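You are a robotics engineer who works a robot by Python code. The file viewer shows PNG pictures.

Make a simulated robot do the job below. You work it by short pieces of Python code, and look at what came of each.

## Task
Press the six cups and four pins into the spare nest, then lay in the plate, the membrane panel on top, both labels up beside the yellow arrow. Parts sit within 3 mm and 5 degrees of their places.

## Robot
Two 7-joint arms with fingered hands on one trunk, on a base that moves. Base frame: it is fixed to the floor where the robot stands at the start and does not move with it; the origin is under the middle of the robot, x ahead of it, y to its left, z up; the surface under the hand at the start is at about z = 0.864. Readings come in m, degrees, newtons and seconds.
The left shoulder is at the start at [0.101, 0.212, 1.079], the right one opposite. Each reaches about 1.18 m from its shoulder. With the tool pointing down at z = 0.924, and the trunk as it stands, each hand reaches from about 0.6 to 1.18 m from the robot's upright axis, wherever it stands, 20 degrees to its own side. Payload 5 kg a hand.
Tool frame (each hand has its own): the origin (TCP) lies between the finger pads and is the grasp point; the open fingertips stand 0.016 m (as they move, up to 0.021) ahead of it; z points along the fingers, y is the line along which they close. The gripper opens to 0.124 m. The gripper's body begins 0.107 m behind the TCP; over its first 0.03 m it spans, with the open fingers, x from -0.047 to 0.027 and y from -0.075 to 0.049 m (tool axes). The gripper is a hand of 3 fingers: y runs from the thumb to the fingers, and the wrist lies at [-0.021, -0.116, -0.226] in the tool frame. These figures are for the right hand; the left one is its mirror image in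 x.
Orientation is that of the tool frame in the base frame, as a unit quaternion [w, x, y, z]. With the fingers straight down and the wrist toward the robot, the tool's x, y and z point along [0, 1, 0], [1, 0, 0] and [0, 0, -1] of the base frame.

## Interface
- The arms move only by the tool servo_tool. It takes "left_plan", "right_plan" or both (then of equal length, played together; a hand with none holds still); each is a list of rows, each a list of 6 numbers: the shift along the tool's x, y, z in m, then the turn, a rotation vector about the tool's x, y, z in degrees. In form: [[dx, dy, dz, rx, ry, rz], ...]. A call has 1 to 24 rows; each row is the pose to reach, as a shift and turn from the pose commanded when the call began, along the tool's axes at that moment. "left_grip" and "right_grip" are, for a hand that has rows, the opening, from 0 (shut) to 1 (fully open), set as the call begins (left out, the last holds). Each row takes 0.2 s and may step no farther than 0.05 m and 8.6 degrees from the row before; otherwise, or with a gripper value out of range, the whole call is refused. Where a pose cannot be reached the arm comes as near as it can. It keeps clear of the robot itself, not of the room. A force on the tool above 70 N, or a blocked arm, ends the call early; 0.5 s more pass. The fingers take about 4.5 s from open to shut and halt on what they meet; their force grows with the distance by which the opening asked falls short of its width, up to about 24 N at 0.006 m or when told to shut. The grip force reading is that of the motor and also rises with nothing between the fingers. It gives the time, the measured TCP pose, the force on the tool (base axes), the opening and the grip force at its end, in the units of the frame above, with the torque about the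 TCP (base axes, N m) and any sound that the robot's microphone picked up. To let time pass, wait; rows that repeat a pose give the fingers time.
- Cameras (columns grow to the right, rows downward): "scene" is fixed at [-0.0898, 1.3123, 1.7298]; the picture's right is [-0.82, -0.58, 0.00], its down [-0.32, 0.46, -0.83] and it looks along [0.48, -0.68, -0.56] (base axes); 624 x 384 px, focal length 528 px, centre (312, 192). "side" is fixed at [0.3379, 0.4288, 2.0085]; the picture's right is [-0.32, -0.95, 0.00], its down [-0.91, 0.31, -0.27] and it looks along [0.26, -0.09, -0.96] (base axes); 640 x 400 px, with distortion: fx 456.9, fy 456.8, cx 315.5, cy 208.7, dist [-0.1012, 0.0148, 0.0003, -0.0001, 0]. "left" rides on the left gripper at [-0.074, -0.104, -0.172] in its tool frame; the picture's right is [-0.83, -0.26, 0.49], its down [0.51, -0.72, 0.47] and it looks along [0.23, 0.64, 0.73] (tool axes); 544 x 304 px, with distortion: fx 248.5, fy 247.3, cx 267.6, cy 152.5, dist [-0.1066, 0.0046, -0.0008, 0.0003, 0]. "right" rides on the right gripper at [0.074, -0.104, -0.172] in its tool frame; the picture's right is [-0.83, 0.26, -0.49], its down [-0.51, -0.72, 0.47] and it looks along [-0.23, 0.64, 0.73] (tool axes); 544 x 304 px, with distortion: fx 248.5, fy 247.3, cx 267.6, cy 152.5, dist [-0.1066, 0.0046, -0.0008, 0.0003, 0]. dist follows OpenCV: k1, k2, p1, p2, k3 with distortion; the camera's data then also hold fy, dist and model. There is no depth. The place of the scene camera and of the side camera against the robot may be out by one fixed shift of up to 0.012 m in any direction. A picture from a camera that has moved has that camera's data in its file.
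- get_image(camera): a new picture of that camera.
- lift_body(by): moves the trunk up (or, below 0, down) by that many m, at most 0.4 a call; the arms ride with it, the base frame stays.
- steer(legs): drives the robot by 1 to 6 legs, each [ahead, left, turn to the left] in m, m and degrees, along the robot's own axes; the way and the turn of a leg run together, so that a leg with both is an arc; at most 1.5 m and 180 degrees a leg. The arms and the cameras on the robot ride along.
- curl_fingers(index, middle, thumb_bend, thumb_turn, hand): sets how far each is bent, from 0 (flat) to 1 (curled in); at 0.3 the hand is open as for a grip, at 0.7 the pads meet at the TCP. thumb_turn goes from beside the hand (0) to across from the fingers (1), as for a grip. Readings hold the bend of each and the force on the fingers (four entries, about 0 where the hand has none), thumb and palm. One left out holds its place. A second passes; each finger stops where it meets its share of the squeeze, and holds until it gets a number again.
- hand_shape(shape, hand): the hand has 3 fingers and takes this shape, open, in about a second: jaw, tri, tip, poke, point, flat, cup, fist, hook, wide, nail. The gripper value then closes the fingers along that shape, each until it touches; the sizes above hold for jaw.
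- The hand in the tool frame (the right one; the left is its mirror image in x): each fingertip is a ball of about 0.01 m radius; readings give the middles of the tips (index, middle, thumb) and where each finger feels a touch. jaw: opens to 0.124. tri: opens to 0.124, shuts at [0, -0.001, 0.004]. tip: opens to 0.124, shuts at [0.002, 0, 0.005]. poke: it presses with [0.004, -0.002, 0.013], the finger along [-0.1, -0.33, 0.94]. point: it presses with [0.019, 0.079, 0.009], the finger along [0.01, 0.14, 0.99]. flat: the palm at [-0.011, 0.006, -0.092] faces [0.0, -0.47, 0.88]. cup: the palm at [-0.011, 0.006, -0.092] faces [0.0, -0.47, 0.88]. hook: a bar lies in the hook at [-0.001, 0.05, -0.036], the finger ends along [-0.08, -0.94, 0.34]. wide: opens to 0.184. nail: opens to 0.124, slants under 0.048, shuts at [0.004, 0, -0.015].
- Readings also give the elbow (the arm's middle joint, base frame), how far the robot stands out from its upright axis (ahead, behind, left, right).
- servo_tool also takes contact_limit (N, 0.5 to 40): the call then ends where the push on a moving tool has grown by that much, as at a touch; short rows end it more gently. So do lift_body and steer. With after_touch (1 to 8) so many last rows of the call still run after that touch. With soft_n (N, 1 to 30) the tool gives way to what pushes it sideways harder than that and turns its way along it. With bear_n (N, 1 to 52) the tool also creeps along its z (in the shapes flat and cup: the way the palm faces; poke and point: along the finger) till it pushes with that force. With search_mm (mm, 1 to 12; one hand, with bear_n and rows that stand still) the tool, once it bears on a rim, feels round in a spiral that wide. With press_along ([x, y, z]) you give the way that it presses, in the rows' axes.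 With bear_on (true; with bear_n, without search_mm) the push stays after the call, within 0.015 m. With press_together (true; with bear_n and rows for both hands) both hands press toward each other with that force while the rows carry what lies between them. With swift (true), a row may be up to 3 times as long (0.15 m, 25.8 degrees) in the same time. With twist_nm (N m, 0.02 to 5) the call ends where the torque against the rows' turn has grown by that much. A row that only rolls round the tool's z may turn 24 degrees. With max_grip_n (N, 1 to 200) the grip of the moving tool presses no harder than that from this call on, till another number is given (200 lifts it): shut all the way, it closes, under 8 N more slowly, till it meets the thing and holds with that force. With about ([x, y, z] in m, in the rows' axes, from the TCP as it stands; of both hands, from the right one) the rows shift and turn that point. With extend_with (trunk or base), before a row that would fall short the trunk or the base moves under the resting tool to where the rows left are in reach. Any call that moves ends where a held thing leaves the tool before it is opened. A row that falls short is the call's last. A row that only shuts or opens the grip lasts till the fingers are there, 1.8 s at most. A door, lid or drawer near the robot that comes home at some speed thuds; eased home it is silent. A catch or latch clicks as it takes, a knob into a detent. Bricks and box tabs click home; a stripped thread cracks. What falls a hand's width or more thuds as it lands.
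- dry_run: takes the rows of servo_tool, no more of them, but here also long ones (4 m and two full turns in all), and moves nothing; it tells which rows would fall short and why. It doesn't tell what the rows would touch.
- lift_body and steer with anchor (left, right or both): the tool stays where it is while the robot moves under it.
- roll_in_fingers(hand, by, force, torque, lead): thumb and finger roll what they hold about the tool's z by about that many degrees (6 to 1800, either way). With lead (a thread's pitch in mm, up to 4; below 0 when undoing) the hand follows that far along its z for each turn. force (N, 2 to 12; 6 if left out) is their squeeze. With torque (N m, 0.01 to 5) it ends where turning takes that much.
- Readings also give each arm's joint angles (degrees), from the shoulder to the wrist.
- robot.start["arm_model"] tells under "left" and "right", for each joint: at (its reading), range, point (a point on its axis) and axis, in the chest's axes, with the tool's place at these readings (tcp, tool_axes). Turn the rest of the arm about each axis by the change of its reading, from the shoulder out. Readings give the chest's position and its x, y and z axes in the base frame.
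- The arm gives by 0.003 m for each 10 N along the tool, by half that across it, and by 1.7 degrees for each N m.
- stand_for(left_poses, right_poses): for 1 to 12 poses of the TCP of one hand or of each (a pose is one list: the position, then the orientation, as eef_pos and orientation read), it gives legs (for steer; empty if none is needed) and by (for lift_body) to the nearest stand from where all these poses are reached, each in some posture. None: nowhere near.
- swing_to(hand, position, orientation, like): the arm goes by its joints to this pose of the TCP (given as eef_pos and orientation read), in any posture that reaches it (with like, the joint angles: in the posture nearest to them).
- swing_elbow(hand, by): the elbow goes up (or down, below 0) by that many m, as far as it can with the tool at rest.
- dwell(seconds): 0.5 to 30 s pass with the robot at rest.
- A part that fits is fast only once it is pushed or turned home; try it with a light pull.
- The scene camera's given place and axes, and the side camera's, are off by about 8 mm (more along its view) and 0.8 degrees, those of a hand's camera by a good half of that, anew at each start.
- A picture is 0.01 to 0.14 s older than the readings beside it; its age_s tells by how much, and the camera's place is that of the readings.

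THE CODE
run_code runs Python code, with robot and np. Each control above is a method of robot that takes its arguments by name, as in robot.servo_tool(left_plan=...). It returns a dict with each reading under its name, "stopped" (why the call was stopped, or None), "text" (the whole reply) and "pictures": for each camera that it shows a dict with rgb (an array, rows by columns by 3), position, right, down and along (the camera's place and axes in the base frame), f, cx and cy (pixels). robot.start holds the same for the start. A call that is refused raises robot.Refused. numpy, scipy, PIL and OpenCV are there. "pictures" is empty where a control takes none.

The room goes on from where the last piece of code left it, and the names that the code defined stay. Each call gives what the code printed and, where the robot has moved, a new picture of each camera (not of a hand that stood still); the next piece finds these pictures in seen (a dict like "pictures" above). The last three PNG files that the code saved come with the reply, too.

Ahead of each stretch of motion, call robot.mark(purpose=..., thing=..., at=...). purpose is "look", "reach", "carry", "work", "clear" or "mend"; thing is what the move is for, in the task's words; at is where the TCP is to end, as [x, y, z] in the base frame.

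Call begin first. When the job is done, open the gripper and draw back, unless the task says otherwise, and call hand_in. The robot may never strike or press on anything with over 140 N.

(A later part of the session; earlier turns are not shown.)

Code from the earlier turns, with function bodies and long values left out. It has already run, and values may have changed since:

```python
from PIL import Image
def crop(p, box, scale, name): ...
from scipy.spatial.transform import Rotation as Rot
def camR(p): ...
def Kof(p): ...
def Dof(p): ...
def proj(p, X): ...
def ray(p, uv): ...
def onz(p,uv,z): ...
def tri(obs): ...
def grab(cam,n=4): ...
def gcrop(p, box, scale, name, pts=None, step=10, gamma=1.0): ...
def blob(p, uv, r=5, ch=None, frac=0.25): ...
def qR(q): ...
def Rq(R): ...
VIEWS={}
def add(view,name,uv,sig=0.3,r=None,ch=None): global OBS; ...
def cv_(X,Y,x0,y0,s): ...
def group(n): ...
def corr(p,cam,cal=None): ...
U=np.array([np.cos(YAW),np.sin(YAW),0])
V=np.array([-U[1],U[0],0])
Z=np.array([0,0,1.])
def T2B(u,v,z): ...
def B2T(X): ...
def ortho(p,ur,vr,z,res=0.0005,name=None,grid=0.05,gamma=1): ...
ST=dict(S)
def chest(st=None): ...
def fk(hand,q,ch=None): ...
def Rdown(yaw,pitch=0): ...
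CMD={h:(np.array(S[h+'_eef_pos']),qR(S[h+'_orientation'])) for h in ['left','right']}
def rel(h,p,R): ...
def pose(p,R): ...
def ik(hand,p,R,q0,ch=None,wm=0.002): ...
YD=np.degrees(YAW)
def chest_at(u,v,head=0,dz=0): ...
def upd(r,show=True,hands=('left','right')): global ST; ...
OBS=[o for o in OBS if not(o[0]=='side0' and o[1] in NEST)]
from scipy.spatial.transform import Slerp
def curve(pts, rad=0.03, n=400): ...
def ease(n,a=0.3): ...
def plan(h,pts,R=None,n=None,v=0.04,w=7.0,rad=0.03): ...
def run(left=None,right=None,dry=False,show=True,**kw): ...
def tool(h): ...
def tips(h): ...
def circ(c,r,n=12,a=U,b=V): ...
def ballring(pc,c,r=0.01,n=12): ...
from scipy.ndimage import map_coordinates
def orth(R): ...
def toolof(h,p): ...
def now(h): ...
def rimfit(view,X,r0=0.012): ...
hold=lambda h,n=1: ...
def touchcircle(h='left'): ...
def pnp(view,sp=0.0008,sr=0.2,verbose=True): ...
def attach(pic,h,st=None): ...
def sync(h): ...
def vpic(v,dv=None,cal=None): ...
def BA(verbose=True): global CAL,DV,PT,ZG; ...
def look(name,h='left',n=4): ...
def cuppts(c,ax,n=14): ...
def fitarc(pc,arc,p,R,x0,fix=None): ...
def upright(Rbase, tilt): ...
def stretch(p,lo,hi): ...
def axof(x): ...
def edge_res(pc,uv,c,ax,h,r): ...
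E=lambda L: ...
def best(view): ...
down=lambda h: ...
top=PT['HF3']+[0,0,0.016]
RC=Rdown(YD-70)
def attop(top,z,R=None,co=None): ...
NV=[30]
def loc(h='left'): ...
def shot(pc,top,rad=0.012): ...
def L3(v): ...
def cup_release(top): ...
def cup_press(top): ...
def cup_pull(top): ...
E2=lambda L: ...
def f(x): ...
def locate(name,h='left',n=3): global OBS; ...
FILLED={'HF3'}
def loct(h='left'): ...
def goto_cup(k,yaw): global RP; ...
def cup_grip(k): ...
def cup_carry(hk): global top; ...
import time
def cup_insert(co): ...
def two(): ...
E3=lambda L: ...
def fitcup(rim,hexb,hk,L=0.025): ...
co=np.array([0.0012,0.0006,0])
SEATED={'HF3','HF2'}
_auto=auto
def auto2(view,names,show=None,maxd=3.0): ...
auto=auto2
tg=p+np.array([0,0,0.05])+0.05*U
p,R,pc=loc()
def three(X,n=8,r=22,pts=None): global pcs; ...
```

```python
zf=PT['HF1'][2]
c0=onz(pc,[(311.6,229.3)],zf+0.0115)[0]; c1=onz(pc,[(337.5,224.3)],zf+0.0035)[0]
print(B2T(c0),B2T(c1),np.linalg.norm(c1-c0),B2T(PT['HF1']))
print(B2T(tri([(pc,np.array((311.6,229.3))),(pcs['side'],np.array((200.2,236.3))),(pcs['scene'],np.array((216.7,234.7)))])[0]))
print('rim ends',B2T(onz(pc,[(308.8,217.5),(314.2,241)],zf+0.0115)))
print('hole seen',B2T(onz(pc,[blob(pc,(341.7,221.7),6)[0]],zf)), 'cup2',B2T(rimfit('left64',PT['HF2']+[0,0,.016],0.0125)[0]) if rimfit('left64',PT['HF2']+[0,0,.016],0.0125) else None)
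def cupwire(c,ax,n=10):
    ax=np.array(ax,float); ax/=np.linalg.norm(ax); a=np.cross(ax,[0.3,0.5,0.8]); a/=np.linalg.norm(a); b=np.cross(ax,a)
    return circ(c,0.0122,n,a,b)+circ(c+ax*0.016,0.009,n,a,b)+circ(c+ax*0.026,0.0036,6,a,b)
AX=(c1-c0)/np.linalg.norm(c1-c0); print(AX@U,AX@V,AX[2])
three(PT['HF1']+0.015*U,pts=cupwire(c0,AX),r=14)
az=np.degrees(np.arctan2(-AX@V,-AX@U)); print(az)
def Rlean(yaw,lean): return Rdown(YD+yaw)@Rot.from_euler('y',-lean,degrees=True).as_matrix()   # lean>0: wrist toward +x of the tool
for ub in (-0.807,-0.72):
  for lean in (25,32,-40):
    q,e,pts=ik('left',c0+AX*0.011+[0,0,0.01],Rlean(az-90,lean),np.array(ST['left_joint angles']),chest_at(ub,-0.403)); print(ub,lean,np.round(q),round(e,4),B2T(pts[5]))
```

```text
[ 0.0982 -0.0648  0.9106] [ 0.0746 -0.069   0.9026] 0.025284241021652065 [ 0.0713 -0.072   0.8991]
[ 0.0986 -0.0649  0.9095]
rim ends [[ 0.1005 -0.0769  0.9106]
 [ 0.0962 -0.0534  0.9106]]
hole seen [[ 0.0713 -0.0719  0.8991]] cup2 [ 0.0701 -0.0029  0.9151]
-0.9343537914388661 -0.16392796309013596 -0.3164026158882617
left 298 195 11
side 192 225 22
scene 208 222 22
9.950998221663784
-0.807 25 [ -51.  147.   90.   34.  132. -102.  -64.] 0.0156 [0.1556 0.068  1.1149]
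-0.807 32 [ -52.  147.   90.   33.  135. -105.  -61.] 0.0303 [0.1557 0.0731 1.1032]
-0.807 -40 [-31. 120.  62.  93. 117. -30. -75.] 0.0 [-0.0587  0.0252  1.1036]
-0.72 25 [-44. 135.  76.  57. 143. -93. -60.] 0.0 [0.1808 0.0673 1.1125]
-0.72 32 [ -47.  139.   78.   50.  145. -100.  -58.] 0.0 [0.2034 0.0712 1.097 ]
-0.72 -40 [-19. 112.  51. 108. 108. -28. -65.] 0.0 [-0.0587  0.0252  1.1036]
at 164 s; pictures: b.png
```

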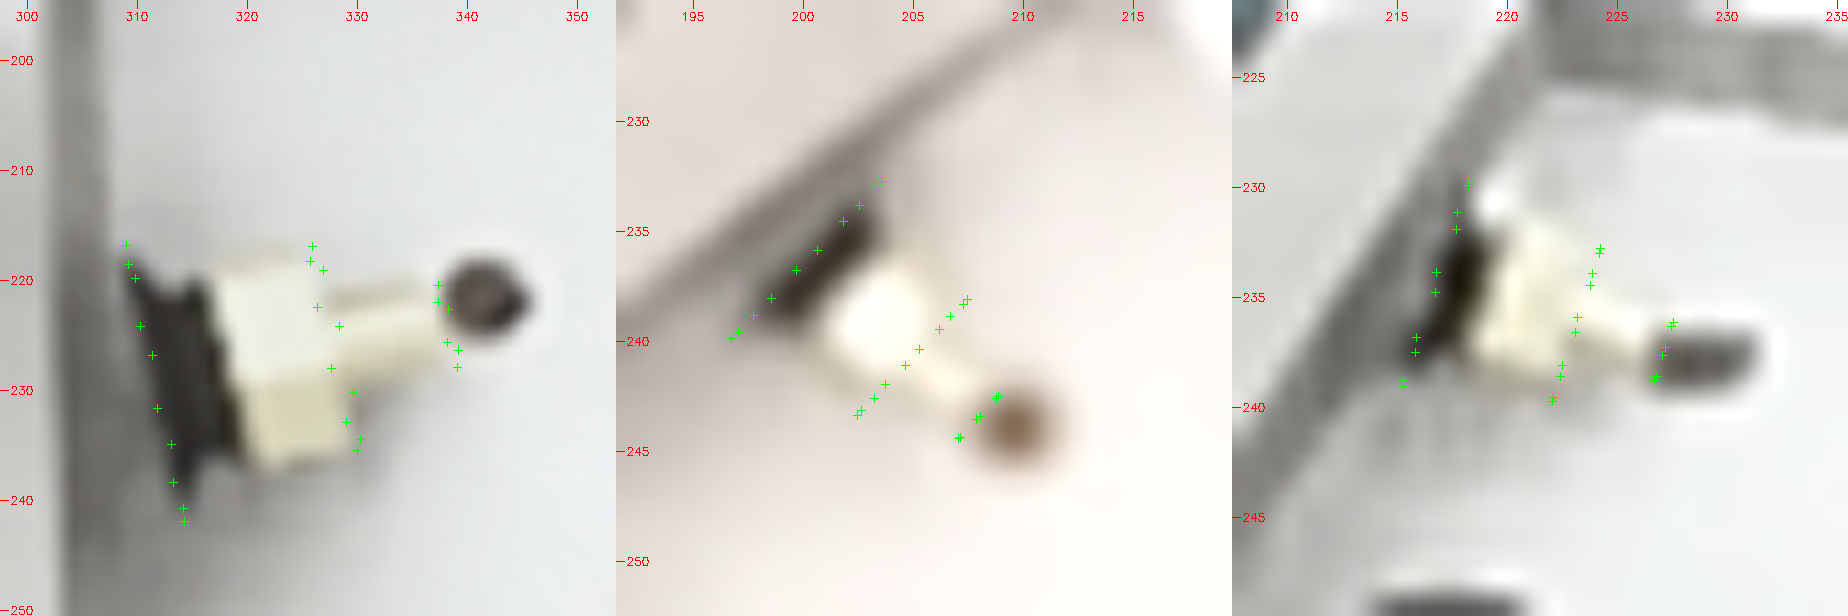

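```python
add('left64','HF1',blob(pc,(341.7,221.7),6)[0],0.2)
keepv={'scene0','side0','side1','right0','right1','left0','left1','left2','left3','left4','left5','left7','left13','left20','left48','left50','left58','left64','left54','left44'}
OBS=[o for o in OBS if o[0] in keepv and o[1][0]!='K']
t0=time.time(); sd=BA(); print(time.time()-t0)
for n in PT:
    if n[0] in 'CHPI': print(n,B2T(PT[n]))
robot.mark(purpose='mend',thing='cup',at=L3(CMD['left'][0]))
r=upd(robot.steer(legs=[[0.085,0,0]],anchor='left')); sync('left'); sync('right'); print(ST['robot x, y, heading'])
r=upd(robot.hand_shape(shape='tip',hand='left')); print(r['left_fingertips'],r['left_bend'])
```

```text
cost 56.4 n 258
scene [8.1 5.6 2.3] [ 0.43 -0.57 -0.34]
side [-0.6  6.   2.5] [-0.38 -0.06  0.08]
right [-3.2  0.4  6.8] [ 0.68  0.04 -0.02]
left [-1.  -2.1 -0. ] [-0.48 -0.13 -0.02]
{'bolt': '0.8862+-0.0018', 'cup': '0.8921+-0.0004', 'pintip': '0.8976+-0.0007', 'pocket': '0.8992+-0.0006', 'top': '0.9150+-0.0005', 'tray': '0.8757+-0.0007'}
1.8706347942352295
CL1 [ 0.0396 -0.2886  0.8921]
CL2 [-0.0154 -0.2886  0.8921]
CL3 [-0.0704 -0.2883  0.8921]
CR1 [ 0.039  -0.3444  0.8921]
CR2 [-0.0157 -0.3443  0.8921]
CR3 [-0.0706 -0.344   0.8921]
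HF1 [ 0.0711 -0.0718  0.8992]
HF2 [ 0.0715 -0.0018  0.8992]
HF3 [0.0718 0.0682 0.8992]
HN1 [-0.0691 -0.0712  0.8992]
HN2 [-0.0688 -0.0011  0.8992]
HN3 [-0.0684  0.069   0.8992]
IL1 [-0.115  -0.2882  0.8976]
IL2 [-0.1601 -0.288   0.8976]
IR1 [-0.1154 -0.3441  0.8976]
IR2 [-0.1603 -0.344   0.8976]
PN1 [-0.1764 -0.0857  0.915 ]
PN2 [-0.1754  0.0895  0.915 ]
PR1 [ 0.0008 -0.1438  0.915 ]
PR2 [-0.0994 -0.1434  0.915 ]
t 166.1 stopped None
  left T [ 0.1198 -0.0727  0.9675] err mm [-0.1 -1.6  0.8] rot [-0.04  0.11 -0.17] F [-0.1, 1.0, -0.2] w 0.0194 g 0.1
  right T [-0.1119 -0.7957  1.1207] err mm [78.6 29.1 -0.8] rot [-0.15  0.18  0.  ] F [0.2, -0.1, -1.1] w 0.1238 g 0.1
[-0.0019, 0.0181, 20.0]
t 167.0 stopped None
  left T [ 0.1199 -0.0736  0.9663] err mm [ 0.4 -0.8 -1.2] rot [-0.04  0.11  0.  ] F [1.2, -0.3, -1.0] w 0.1187 g 0.0
  right T [-0.1117 -0.7963  1.1211] err mm [ 0.4 -0.5  0.4] rot [0. 0. 0.] F [0.0, 0.6, -1.0] w 0.1238 g 0.0
[[0.0003, 0.0697, 0.003], [0.0127, -0.0051, -0.0512], [-0.0004, -0.0713, 0.0029]] [0.3, 0.91, 0.33, 0.97]
at 167 s; pictures: scene, right, left, side
```

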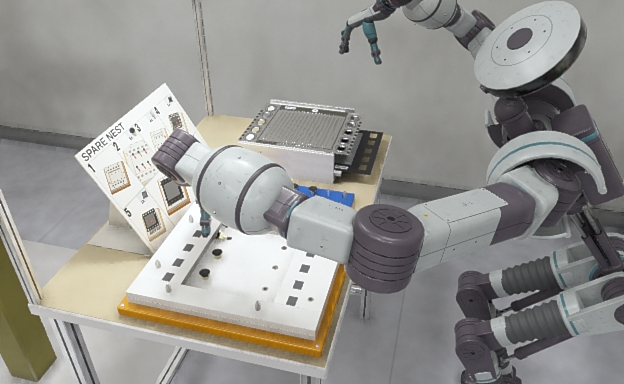

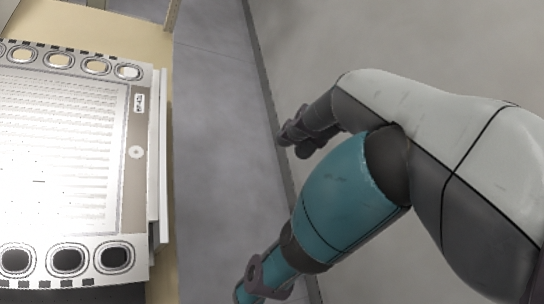

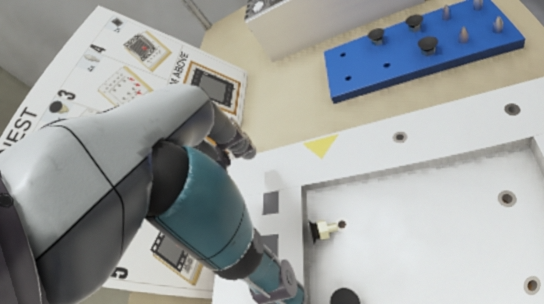

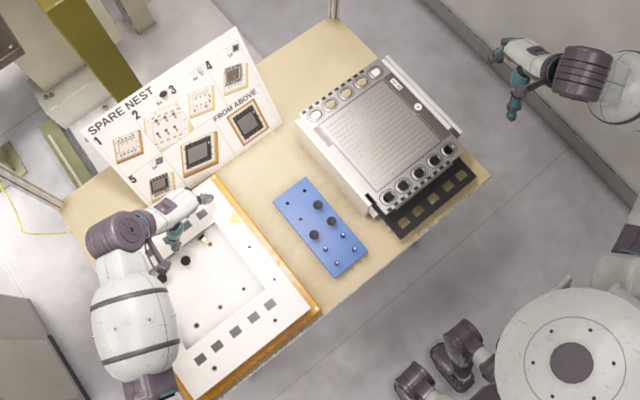

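```python
p,R,pc=loc(); CMD['left']=(p,R)
RL=Rlean(az-90,25); PN=np.array([-0.001,0,0.0045])
gc=c0+AX*0.011
tg=gc-RL@PN
robot.mark(purpose='mend',thing='cup',at=L3(tg))
pl=plan('left',[tg+[0,0,0.028]],RL,n=14)
if 'short' not in run(pl,dry=True)['text']:
    run(pl,left_grip=0.25); print(ST['left_fingertips'],ST['left_joint angles'])
    p,R,pc=loc(); CMD['left']=(p,RL); print('grip point in tool',R.T@(gc-p))
    three(gc,pts=list(tips('left'))+[gc])
```

```text
left65 6 pts, reading off by [-0.2  0.1 -1. ]
every row is in reach
left fingertips at the last pose, as now bent (base frame): [[0.681, 0.554, 0.936], [0.674, 0.637, 0.981], [0.61, 0.676, 0.936]]
t 170.3 stopped None
  left T [ 0.0907 -0.0656  0.9393] err mm [-0.2  0.5  0.5] rot [-0.16 -0.02  0.22] F [0.0, 0.4, 0.0] w 0.0316 g 0.1
   left joints allow a turn about the tool's z of : [20.0, -160.0]
[[-0.0017, 0.0249, 0.0054], [0.0133, -0.0038, -0.057], [-0.0002, -0.0257, 0.0027]] [-43.6, 136.5, 78.2, 54.7, 142.1, -96.1, -58.6]
  left66 5 pts, reading off by [-0.3  0.4 -0.1]
grip point in tool [ 0.011  -0.      0.0304]
left 225 179 7
side 181 217 14
scene 199 213 14
at 170 s; pictures: scene, left, side, b.png
```

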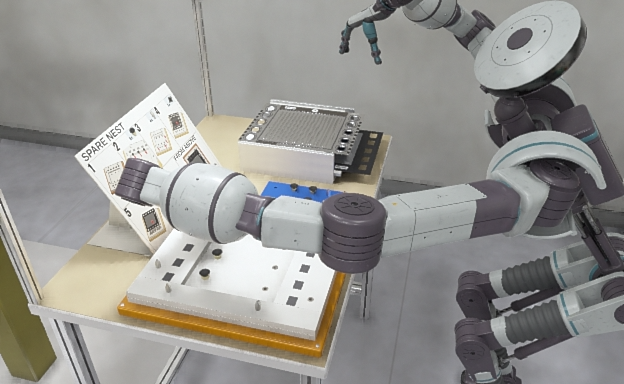

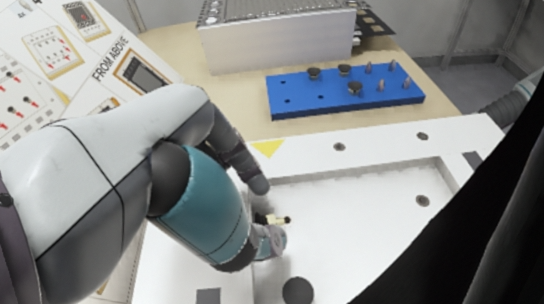

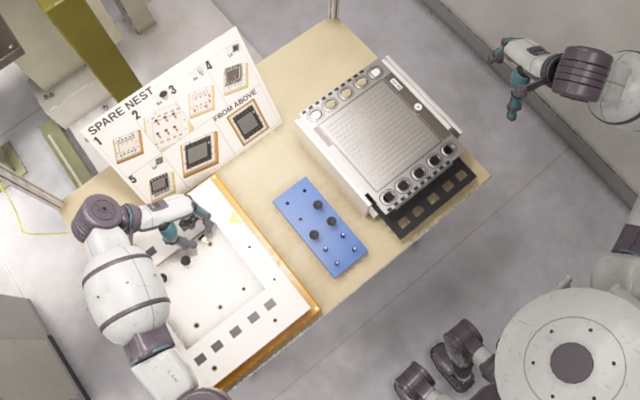

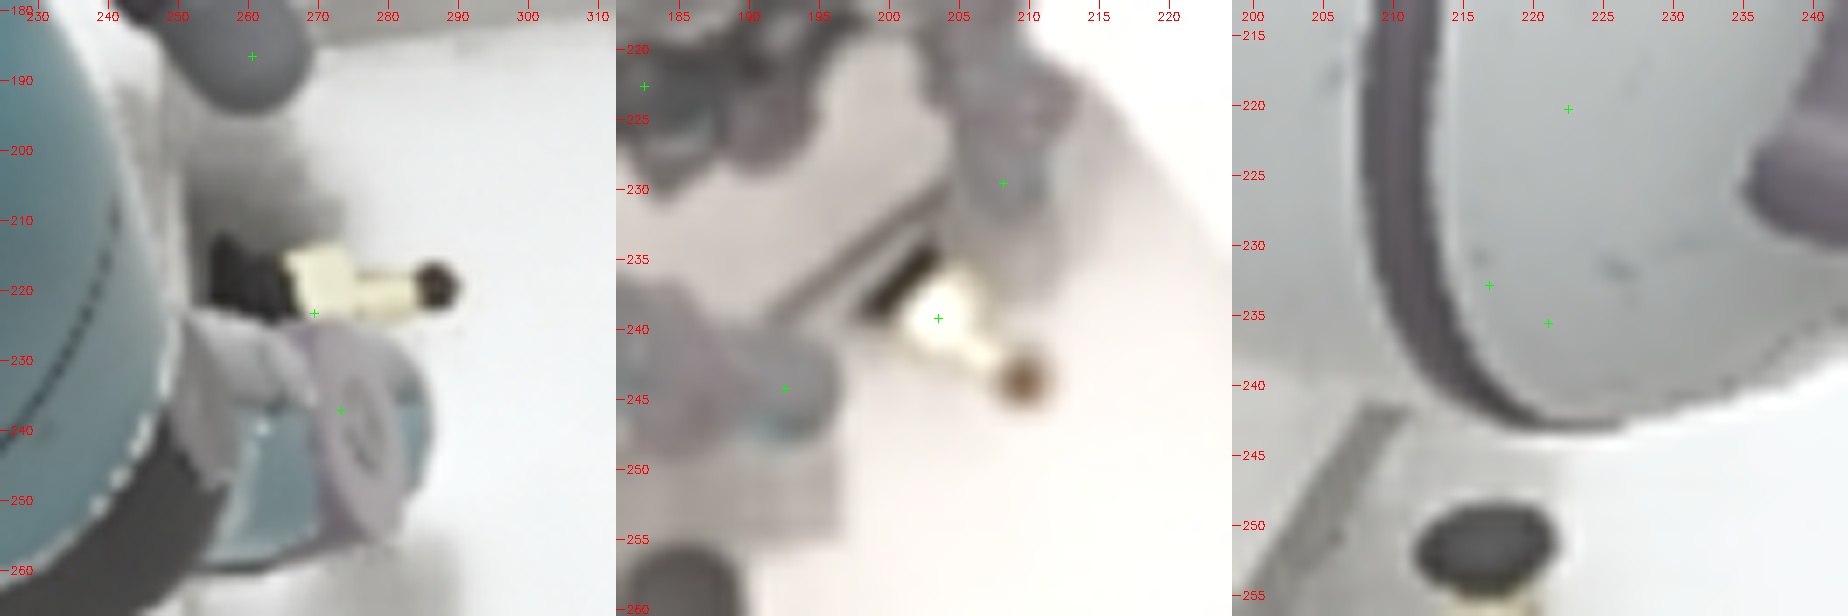

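```python
r=run([(tg+[0,0,z],RL) for z in (0.023,0.017,0.011,0.007,0.004,0.002,0.0005,-0.001)],contact_limit=3)
p,R,pc=loc(); print('grip point in tool',R.T@(gc-p),'tips',B2T(p+np.array(ST['left_fingertips'])@R.T),B2T(gc),ST['left_wrist_torque'])
if r['stopped']: CMD['left']=(p,RL)
three(gc,pts=list(tips('left'))+[gc])
```

```text
t 172.1 stopped stopped in row 6 (left hand): the force on the tool changed by as much as was asked; the commanded pose now lies on the row's line, as far along as the tool got
  left T [ 0.0901 -0.0666  0.915 ] err mm [-0.4 -0.6  5.2] rot [-0.07 -0.03  0.06] F [0.3, 0.2, 0.8] w 0.0321 g 0.0
   left joints allow a turn about the tool's z of : [30.0, -160.0]
   stopped in row 6 (left hand) : the force on the tool changed by as much as was asked; the commanded pose now lies on the row's line, as far along as the tool got
  left67 7 pts, reading off by [ 0.5 -0.4 -0.9]
grip point in tool [0.002  0.0003 0.0088] tips [[ 0.0903 -0.0912  0.9118]
 [ 0.1247 -0.0559  0.9619]
 [ 0.0839 -0.0409  0.9135]] [ 0.0879 -0.0666  0.9071] [0.01, -0.01, -0.02]
left 221 167 7
side 181 217 14
scene 199 213 14
at 172 s; pictures: scene, left, side, b.png
```

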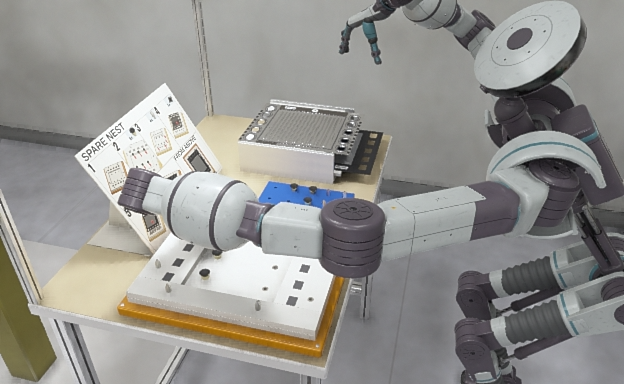

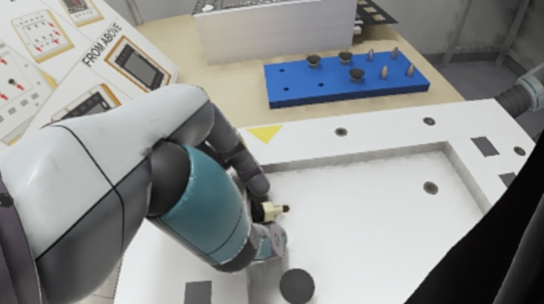

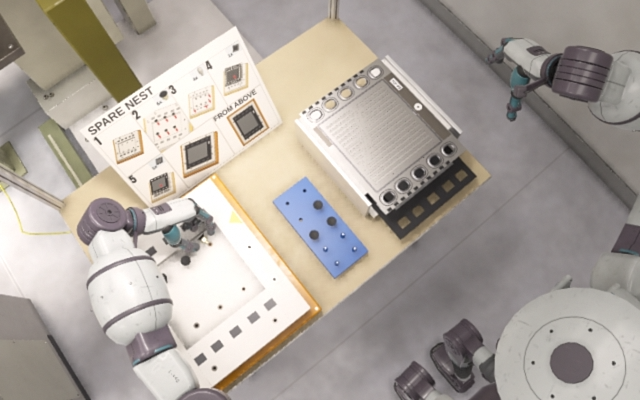

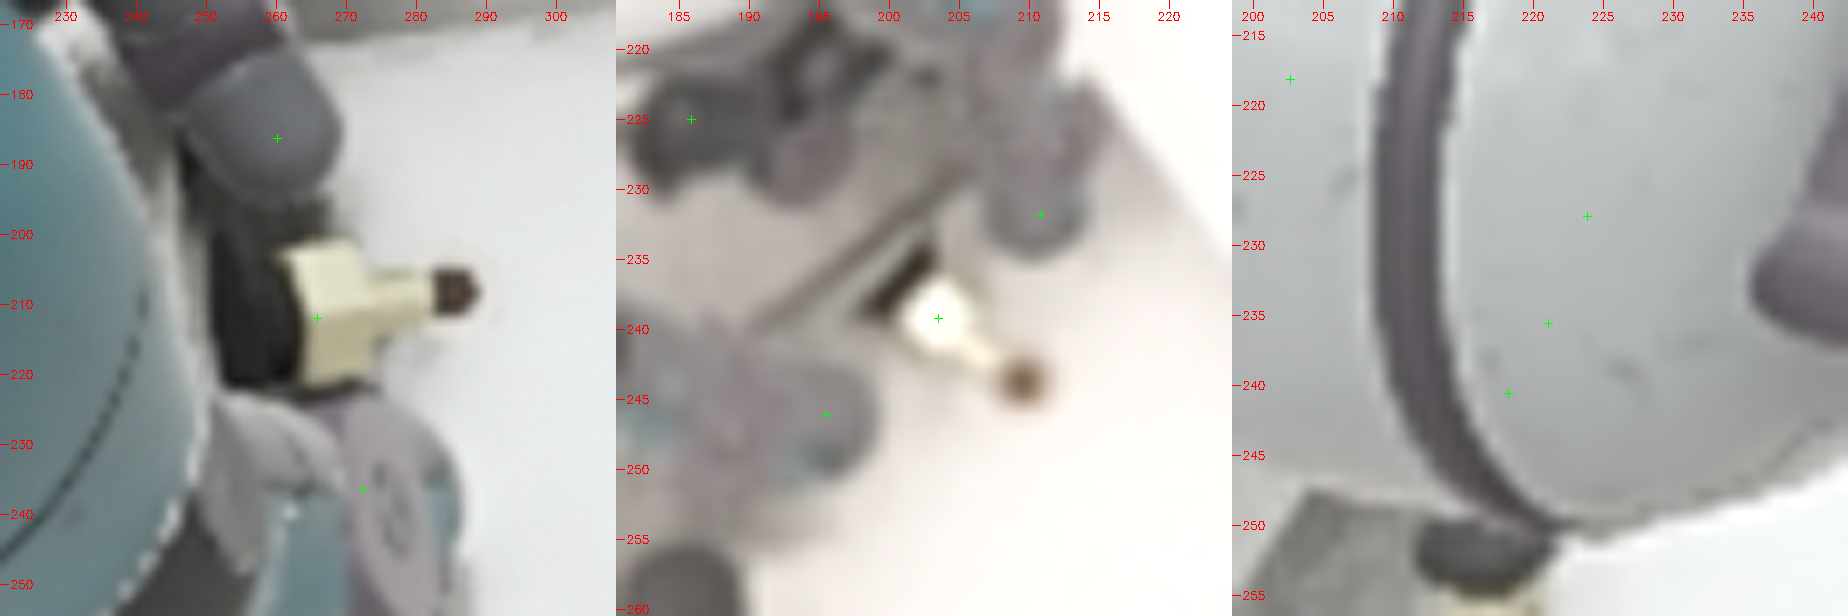

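```python
r=run(hold('left',6),left_grip=0,max_grip_n=9,bear_n=2.5,press_along=down('left'))
p,R,pc=loc(); print('grip point in tool',R.T@(gc-p),'tips',B2T(p+np.array(ST['left_fingertips'])@R.T),ST['left_fingertips'],ST['left_finger forces'],ST['left_wrist_torque'])
three(gc,pts=list(tips('left'))+[gc])
```

```text
t 174.9 stopped None
  left T [ 0.0898 -0.0668  0.9149] err mm [ 0.3 -0.7 -1. ] rot [-0.07 -0.03  0.06] F [-0.1, 0.3, 2.4] w 0.0123 g 8.6
   left_mean force : [-0.45, -0.1, 2.31]
   left_touch : [[0.0001, 0.0073, 0.0067], None, [0.0011, -0.009, 0.007]]
   right_mean force : [-0.23, -0.08, -0.2]
   left joints allow a turn about the tool's z of : [30.0, -160.0]
  left68 6 pts, reading off by [ 0.3 -0.7 -1.2]
grip point in tool [0.0021 0.0003 0.0089] tips [[ 0.087  -0.0797  0.9135]
 [ 0.1293 -0.0563  0.9758]
 [ 0.0858 -0.0489  0.9136]] [[-0.0035, 0.013, 0.0045], [0.0116, -0.0026, -0.0713], [0.0003, -0.0175, 0.0026]] [7.0, 0.0, 0.0, 0.0, 7.4, 0.1] [0.02, 0.02, -0.05]
left 221 168 7
side 181 217 14
scene 199 213 14
at 175 s; pictures: scene, left, side, b.png
```

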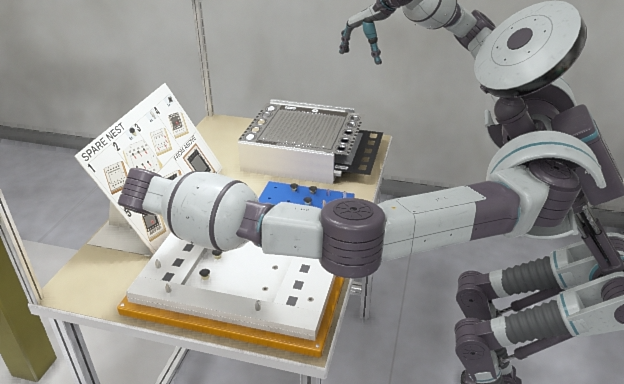

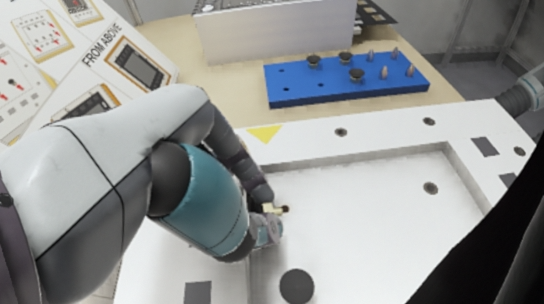

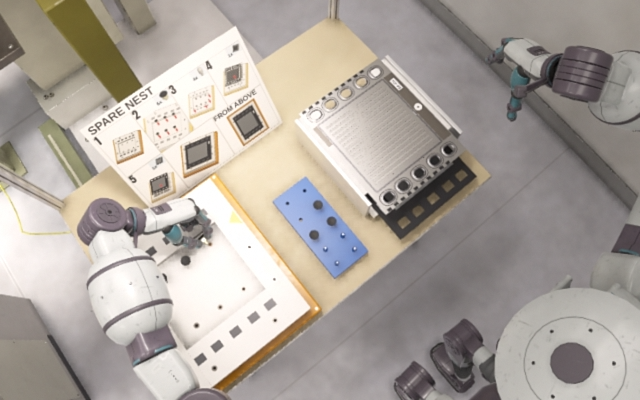

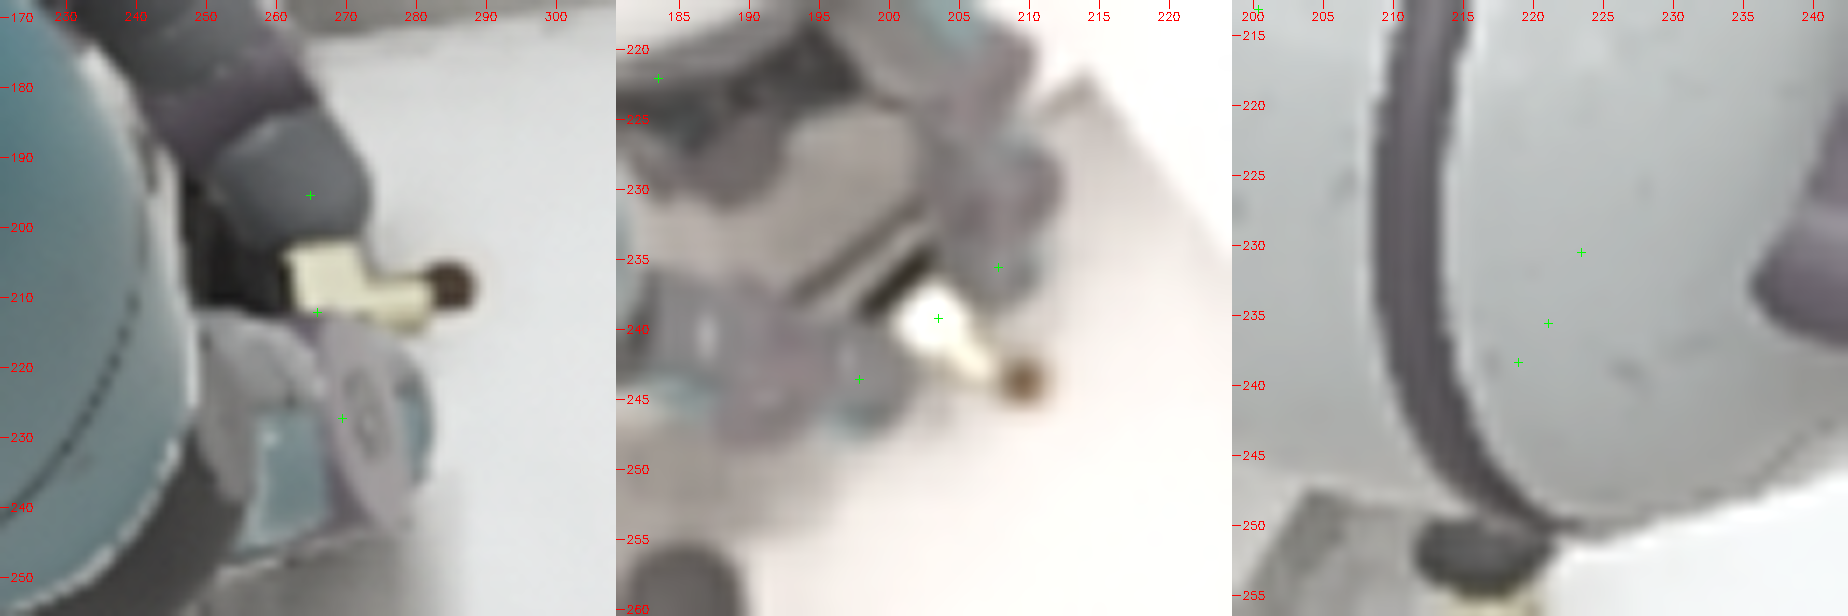

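```python
CMD['left']=(p-[0,0,0.001],RL)
r=run([(p+[0,0,z],RL) for z in (0.0005,0.003,0.006,0.006,0.006)])
p,R,pc=loc(); print(ST['left_fingertips'],ST['left_finger forces'])
three(gc,pts=list(tips('left'))+[gc+[0,0,0.006]])
```

```text
t 176.0 stopped None
  left T [ 0.0888 -0.0663  0.9218] err mm [-0.8 -0.6 -0.3] rot [-0.07 -0.03  0.06] F [0.5, -0.1, 0.2] w 0.0122 g 9.3
   left_mean force : [0.37, 0.0, 0.07]
   left_touch : [[0.0006, 0.0073, 0.0073], None, [0.0034, -0.0088, 0.0069]]
   right_mean force : [-0.28, -0.1, 0.18]
   left joints allow a turn about the tool's z of : [30.0, -160.0]
  left69 5 pts, reading off by [-1.4  0.1  0.2]
[[-0.0035, 0.013, 0.0045], [0.0116, -0.0026, -0.0713], [0.0008, -0.0162, 0.0038]] [5.9, 0.0, 0.0, 0.1, 5.9, 0.1]
left 222 171 7
side 181 217 14
scene 199 213 14
at 176 s; pictures: scene, left, side, b.png
```

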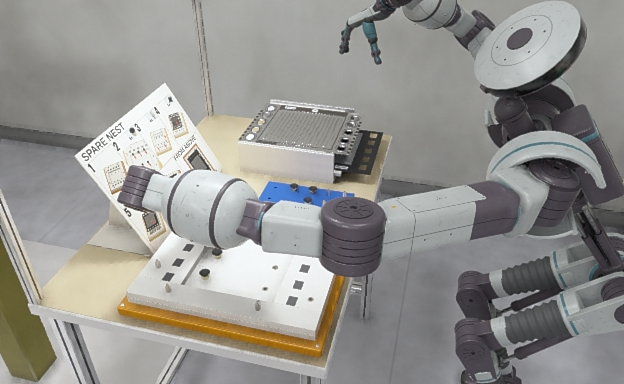

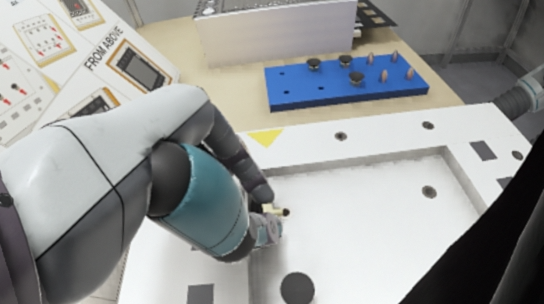

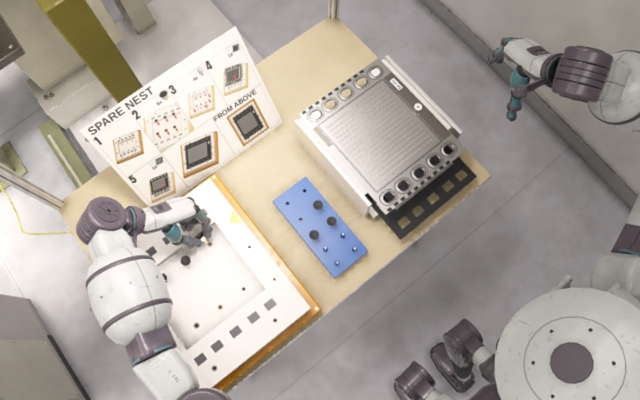

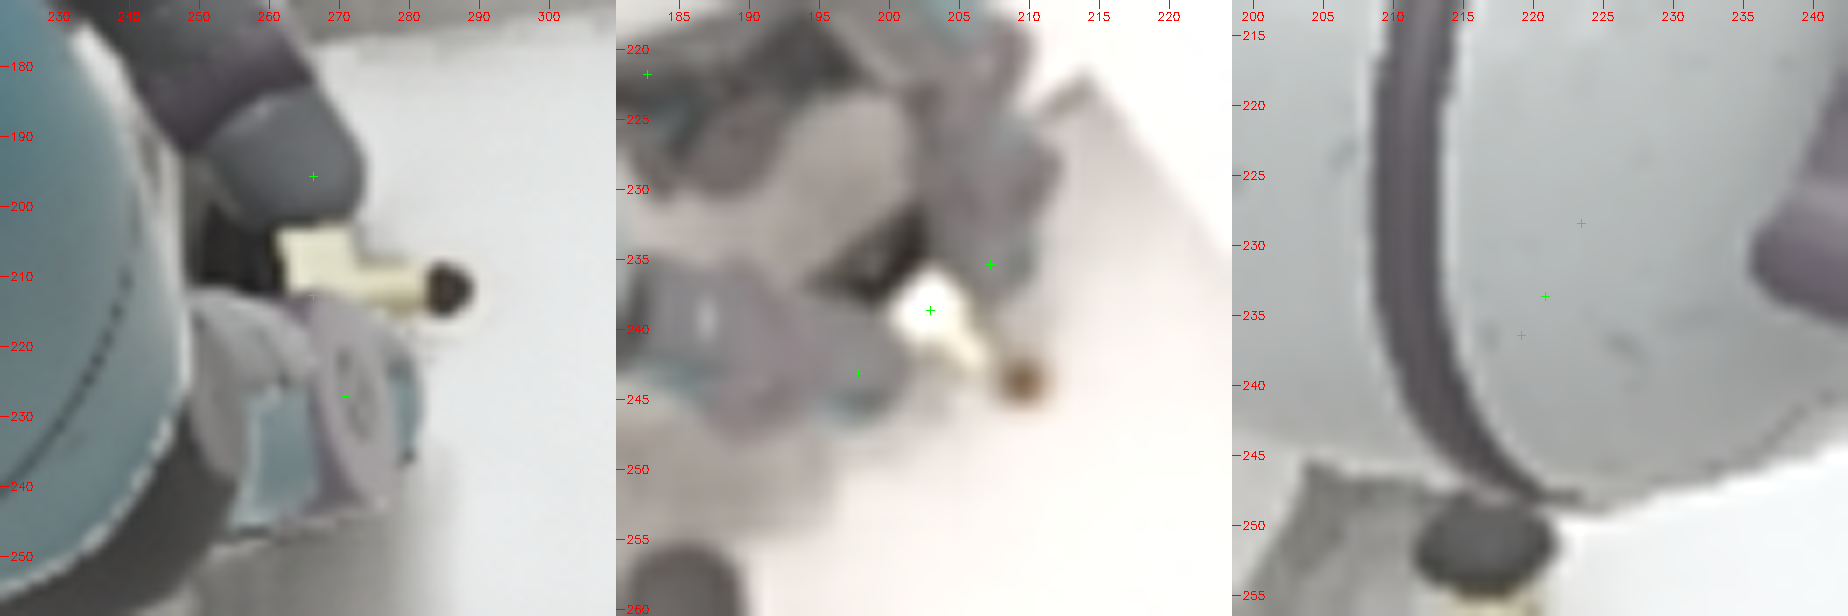

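```python
ims=[gcrop(VIEWS['left68'][1],(245,190,292,225),10,None,step=5),gcrop(pc,(245,190,292,225),10,None,step=5)]
r=upd(robot.dwell(seconds=2),hands=['left']); print(ST['left_fingertips'],ST['left_finger forces'])
p,R,pc=loc(); ims.append(gcrop(pc,(245,190,292,225),10,None,step=5))
Image.fromarray(np.hstack(ims)).save('b.png')
```

```text
t 178.0 stopped None
  left T [ 0.0887 -0.0662  0.9217] err mm [-0.9 -0.5 -0.4] rot [-0.07 -0.03  0.06] F [0.3, 0.0, -1.4] w 0.0124 g 9.1
   left_mean force : [0.18, -0.07, -0.24]
   left_touch : [[-0.0001, 0.0071, 0.0069], None, [0.0022, -0.0076, 0.0059]]
   right_mean force : [0.04, -0.12, -0.1]
[[-0.0035, 0.013, 0.0045], [0.0116, -0.0026, -0.0713], [0.0008, -0.0162, 0.0038]] [6.3, 0.0, 0.0, 0.0, 6.5, 0.1]
  left70 5 pts, reading off by [-1.5  0.1  0.3]
at 178 s; pictures: scene, side, b.png
```

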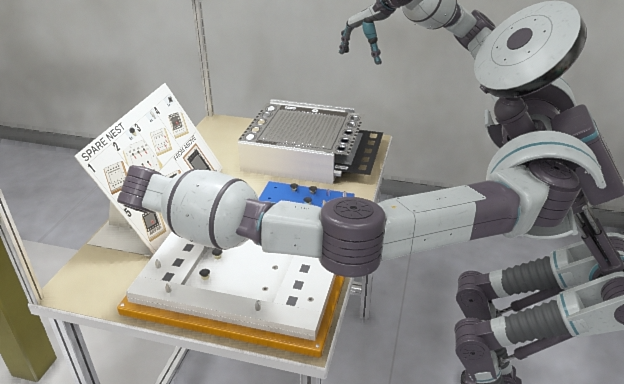

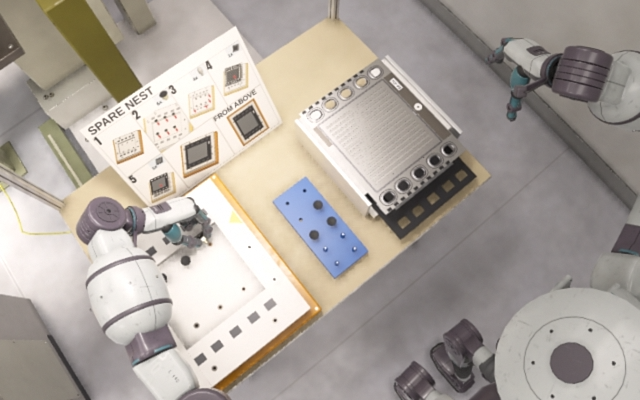

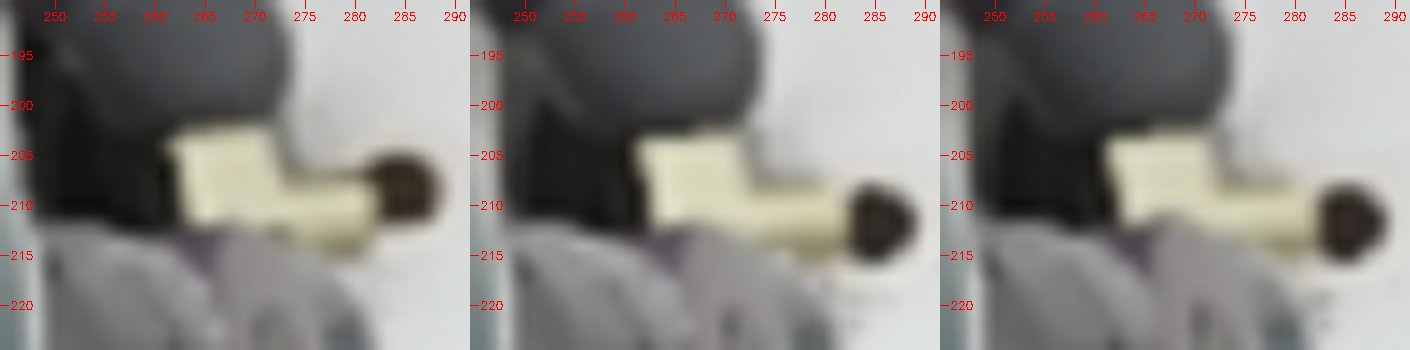

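```python
CMD['left']=(p,RL)
gT=np.array([0.0028,-0.0003,0.0095]); AXT=RL.T@AX
RF=Rlean(az-90,25-np.degrees(np.arccos(-AX[2]))); print(RF@AXT)
g0=p+RL@gT; g1=PT['HF1']+[0,0,0.015+0.009]
n=16; f,L=curve([g0,(g0+g1)/2+[0,0,0.012],g1],0.02); sl=Slerp([0,1],Rot.from_matrix([RL,RF]))
pl=[(f(s)-sl(min(s,1)).as_matrix()@gT,sl(min(s,1)).as_matrix()) for s in ease(n)]
robot.mark(purpose='mend',thing='cup',at=L3(pl[-1][0]))
if 'short' not in run(pl,dry=True)['text']:
    run(pl); print(ST['left_fingertips'],ST['left_finger forces'])
    p,R,pc=loc(); CMD['left']=(p,RF)
    three(g1,pts=cupwire(p+R@(gT-0.011*AXT),R@AXT)+[PT['HF1']],r=14)
```

```text
[-0.  0. -1.]
every row is in reach
left fingertips at the last pose, as now bent (base frame): [[0.631, 0.589, 0.922], [0.584, 0.579, 0.985], [0.617, 0.614, 0.926]]
t 181.7 stopped None
  left T [ 0.0626 -0.0734  0.9295] err mm [0.1 0.2 1.8] rot [-0.19 -0.36  0.18] F [0.4, -0.2, -0.8] w 0.0116 g 9.0
   left_touch : [[-0.0004, 0.0071, 0.0067], None, [0.0013, -0.007, 0.0059]]
   left joints allow a turn about the tool's z of : [190.0, -20.0]
[[-0.0035, 0.013, 0.0045], [0.0116, -0.0026, -0.0713], [-0.0035, -0.0151, 0.0029]] [5.7, 0.0, 0.1, 0.0, 5.6, 0.0]
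  left71 1 pts, reading off by [0.7 0.1 1.5]
left 237 185 11
side 193 227 22
scene 213 216 22
at 182 s; pictures: scene, left, side, b.png
```

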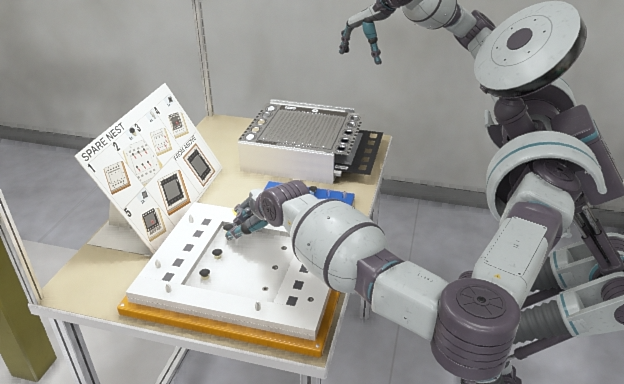

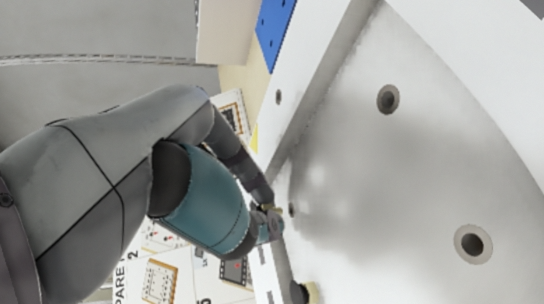

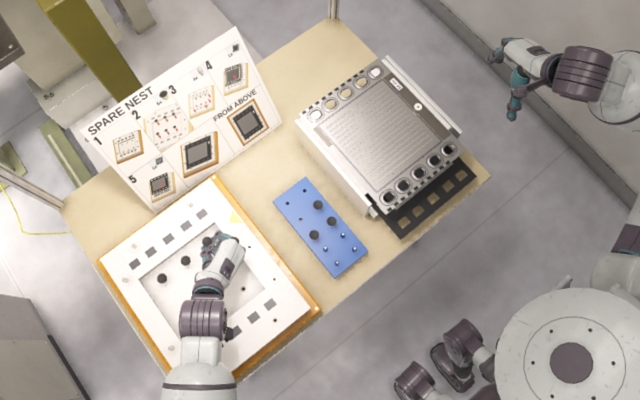

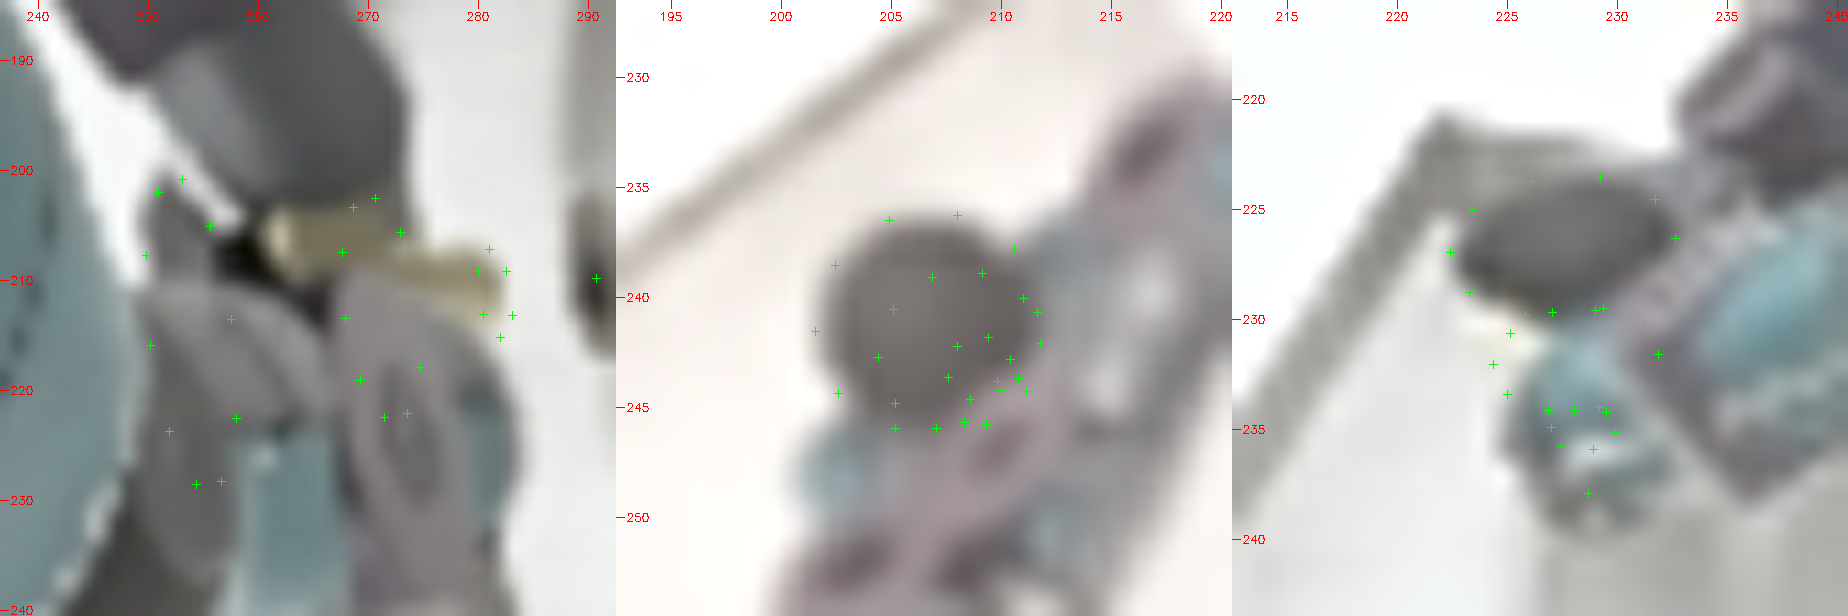

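```python
def locw(extra=('HF1','HN1','HN2','PR1'),h='left'):
    # wider finder for low views
    NV[0]+=1; name='%s%d'%(h,NV[0]); g=look(name,h,4); pc=corr(g,h)
    for it in range(2):
        for k in extra:
            d=(PT[k]-pc['position'])@pc['along']; uv=proj(pc,PT[k])[0]
            # rectify round the hole and take the centroid of ring and hole together
            s=np.arange(-0.014,0.01401,0.0004); a,b=np.meshgrid(s,s); X=PT[k]+a.reshape(-1,1)*U+b.reshape(-1,1)*V
            w=proj(pc,X); im=map_coordinates(g['rgbf'].mean(2),[w[:,1],w[:,0]],order=1,mode='nearest'); rr=np.hypot(a,b).ravel()
            bg=np.median(im[(rr>0.011)&(rr<0.014)]); lo=im[rr<0.008].min()
            t=np.clip(((bg-im)/(bg-lo)-0.55)/0.2,0,1)*(rr<0.010)
            c=(X*t[:,None]).sum(0)/t.sum(); add(name,k,proj(pc,c)[0],max(0.25,0.0002*pc['f']/d))
        q=pnp(name,sp=0.0015,sr=0.15,verbose=it==1); pc=corr(q,h)
    p,R=toolof(h,q); return p,R,pc
p,R,pc=locw(); CMD['left']=(p,RF)
ct,e=tri([(pc,np.array((253.2,214.2))),(pcs['side'],np.array((206.7,240.9))),(pcs['scene'],np.array((227.5,226.6)))]); print('top centre - hole',B2T(ct)-B2T(PT['HF1']),e)
d=ray(pc,[(281.2,210.5)])[0]; t_=ct-[0,0,0.0255]; tip=pc['position']+d*((t_-pc['position'])@d); print('tip - hole',B2T(tip)-B2T(PT['HF1']))
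TIP=R.T@(tip-p); print(TIP,gT+0.0145*AXT)
r=run(plan('left',[PT['HF1']+[0,0,0.002]-R@TIP],RF,n=3))
p,R,pc=locw(); CMD['left']=(p,RF); print('tip - hole',B2T(p+R@TIP)-B2T(PT['HF1']))
three(PT['HF1']+[0,0,0.012],pts=cupwire(PT['HF1']+[0,0,0.028],-Z)+[PT['HF1']],r=14)
```

```text
left72 4 pts; shift mm [-1.69 -0.39 -1.14] turn [ 0.06  0.02 -0.04] cost 17.9
top centre - hole [-0.0003 -0.0002  0.0354] [array([0.3, 0.4]), array([ 0., -0.]), array([ 0. , -0.1])]
tip - hole [-0.0006 -0.0006  0.0094]
[-0.0078  0.0008  0.0205] [-0.0077 -0.0003  0.0195]
t 182.6 stopped None
  left T [ 0.0619 -0.0726  0.9197] err mm [ 0.3  0.1 -1.2] rot [-0.25 -0.16  0.2 ] F [0.2, -0.3, -0.4] w 0.0116 g 8.9
   left_touch : [[-0.0006, 0.0073, 0.0068], None, [0.0006, -0.0069, 0.0055]]
   left joints allow a turn about the tool's z of : [190.0, -10.0]
left73 4 pts; shift mm [-0.18  0.11  0.14] turn [ 0.17 -0.08 -0.01] cost 16.8
tip - hole [0.0002 0.0002 0.0009]
left 241 183 11
side 194 228 22
scene 214 220 22
at 183 s; pictures: scene, left, side, b.png
```

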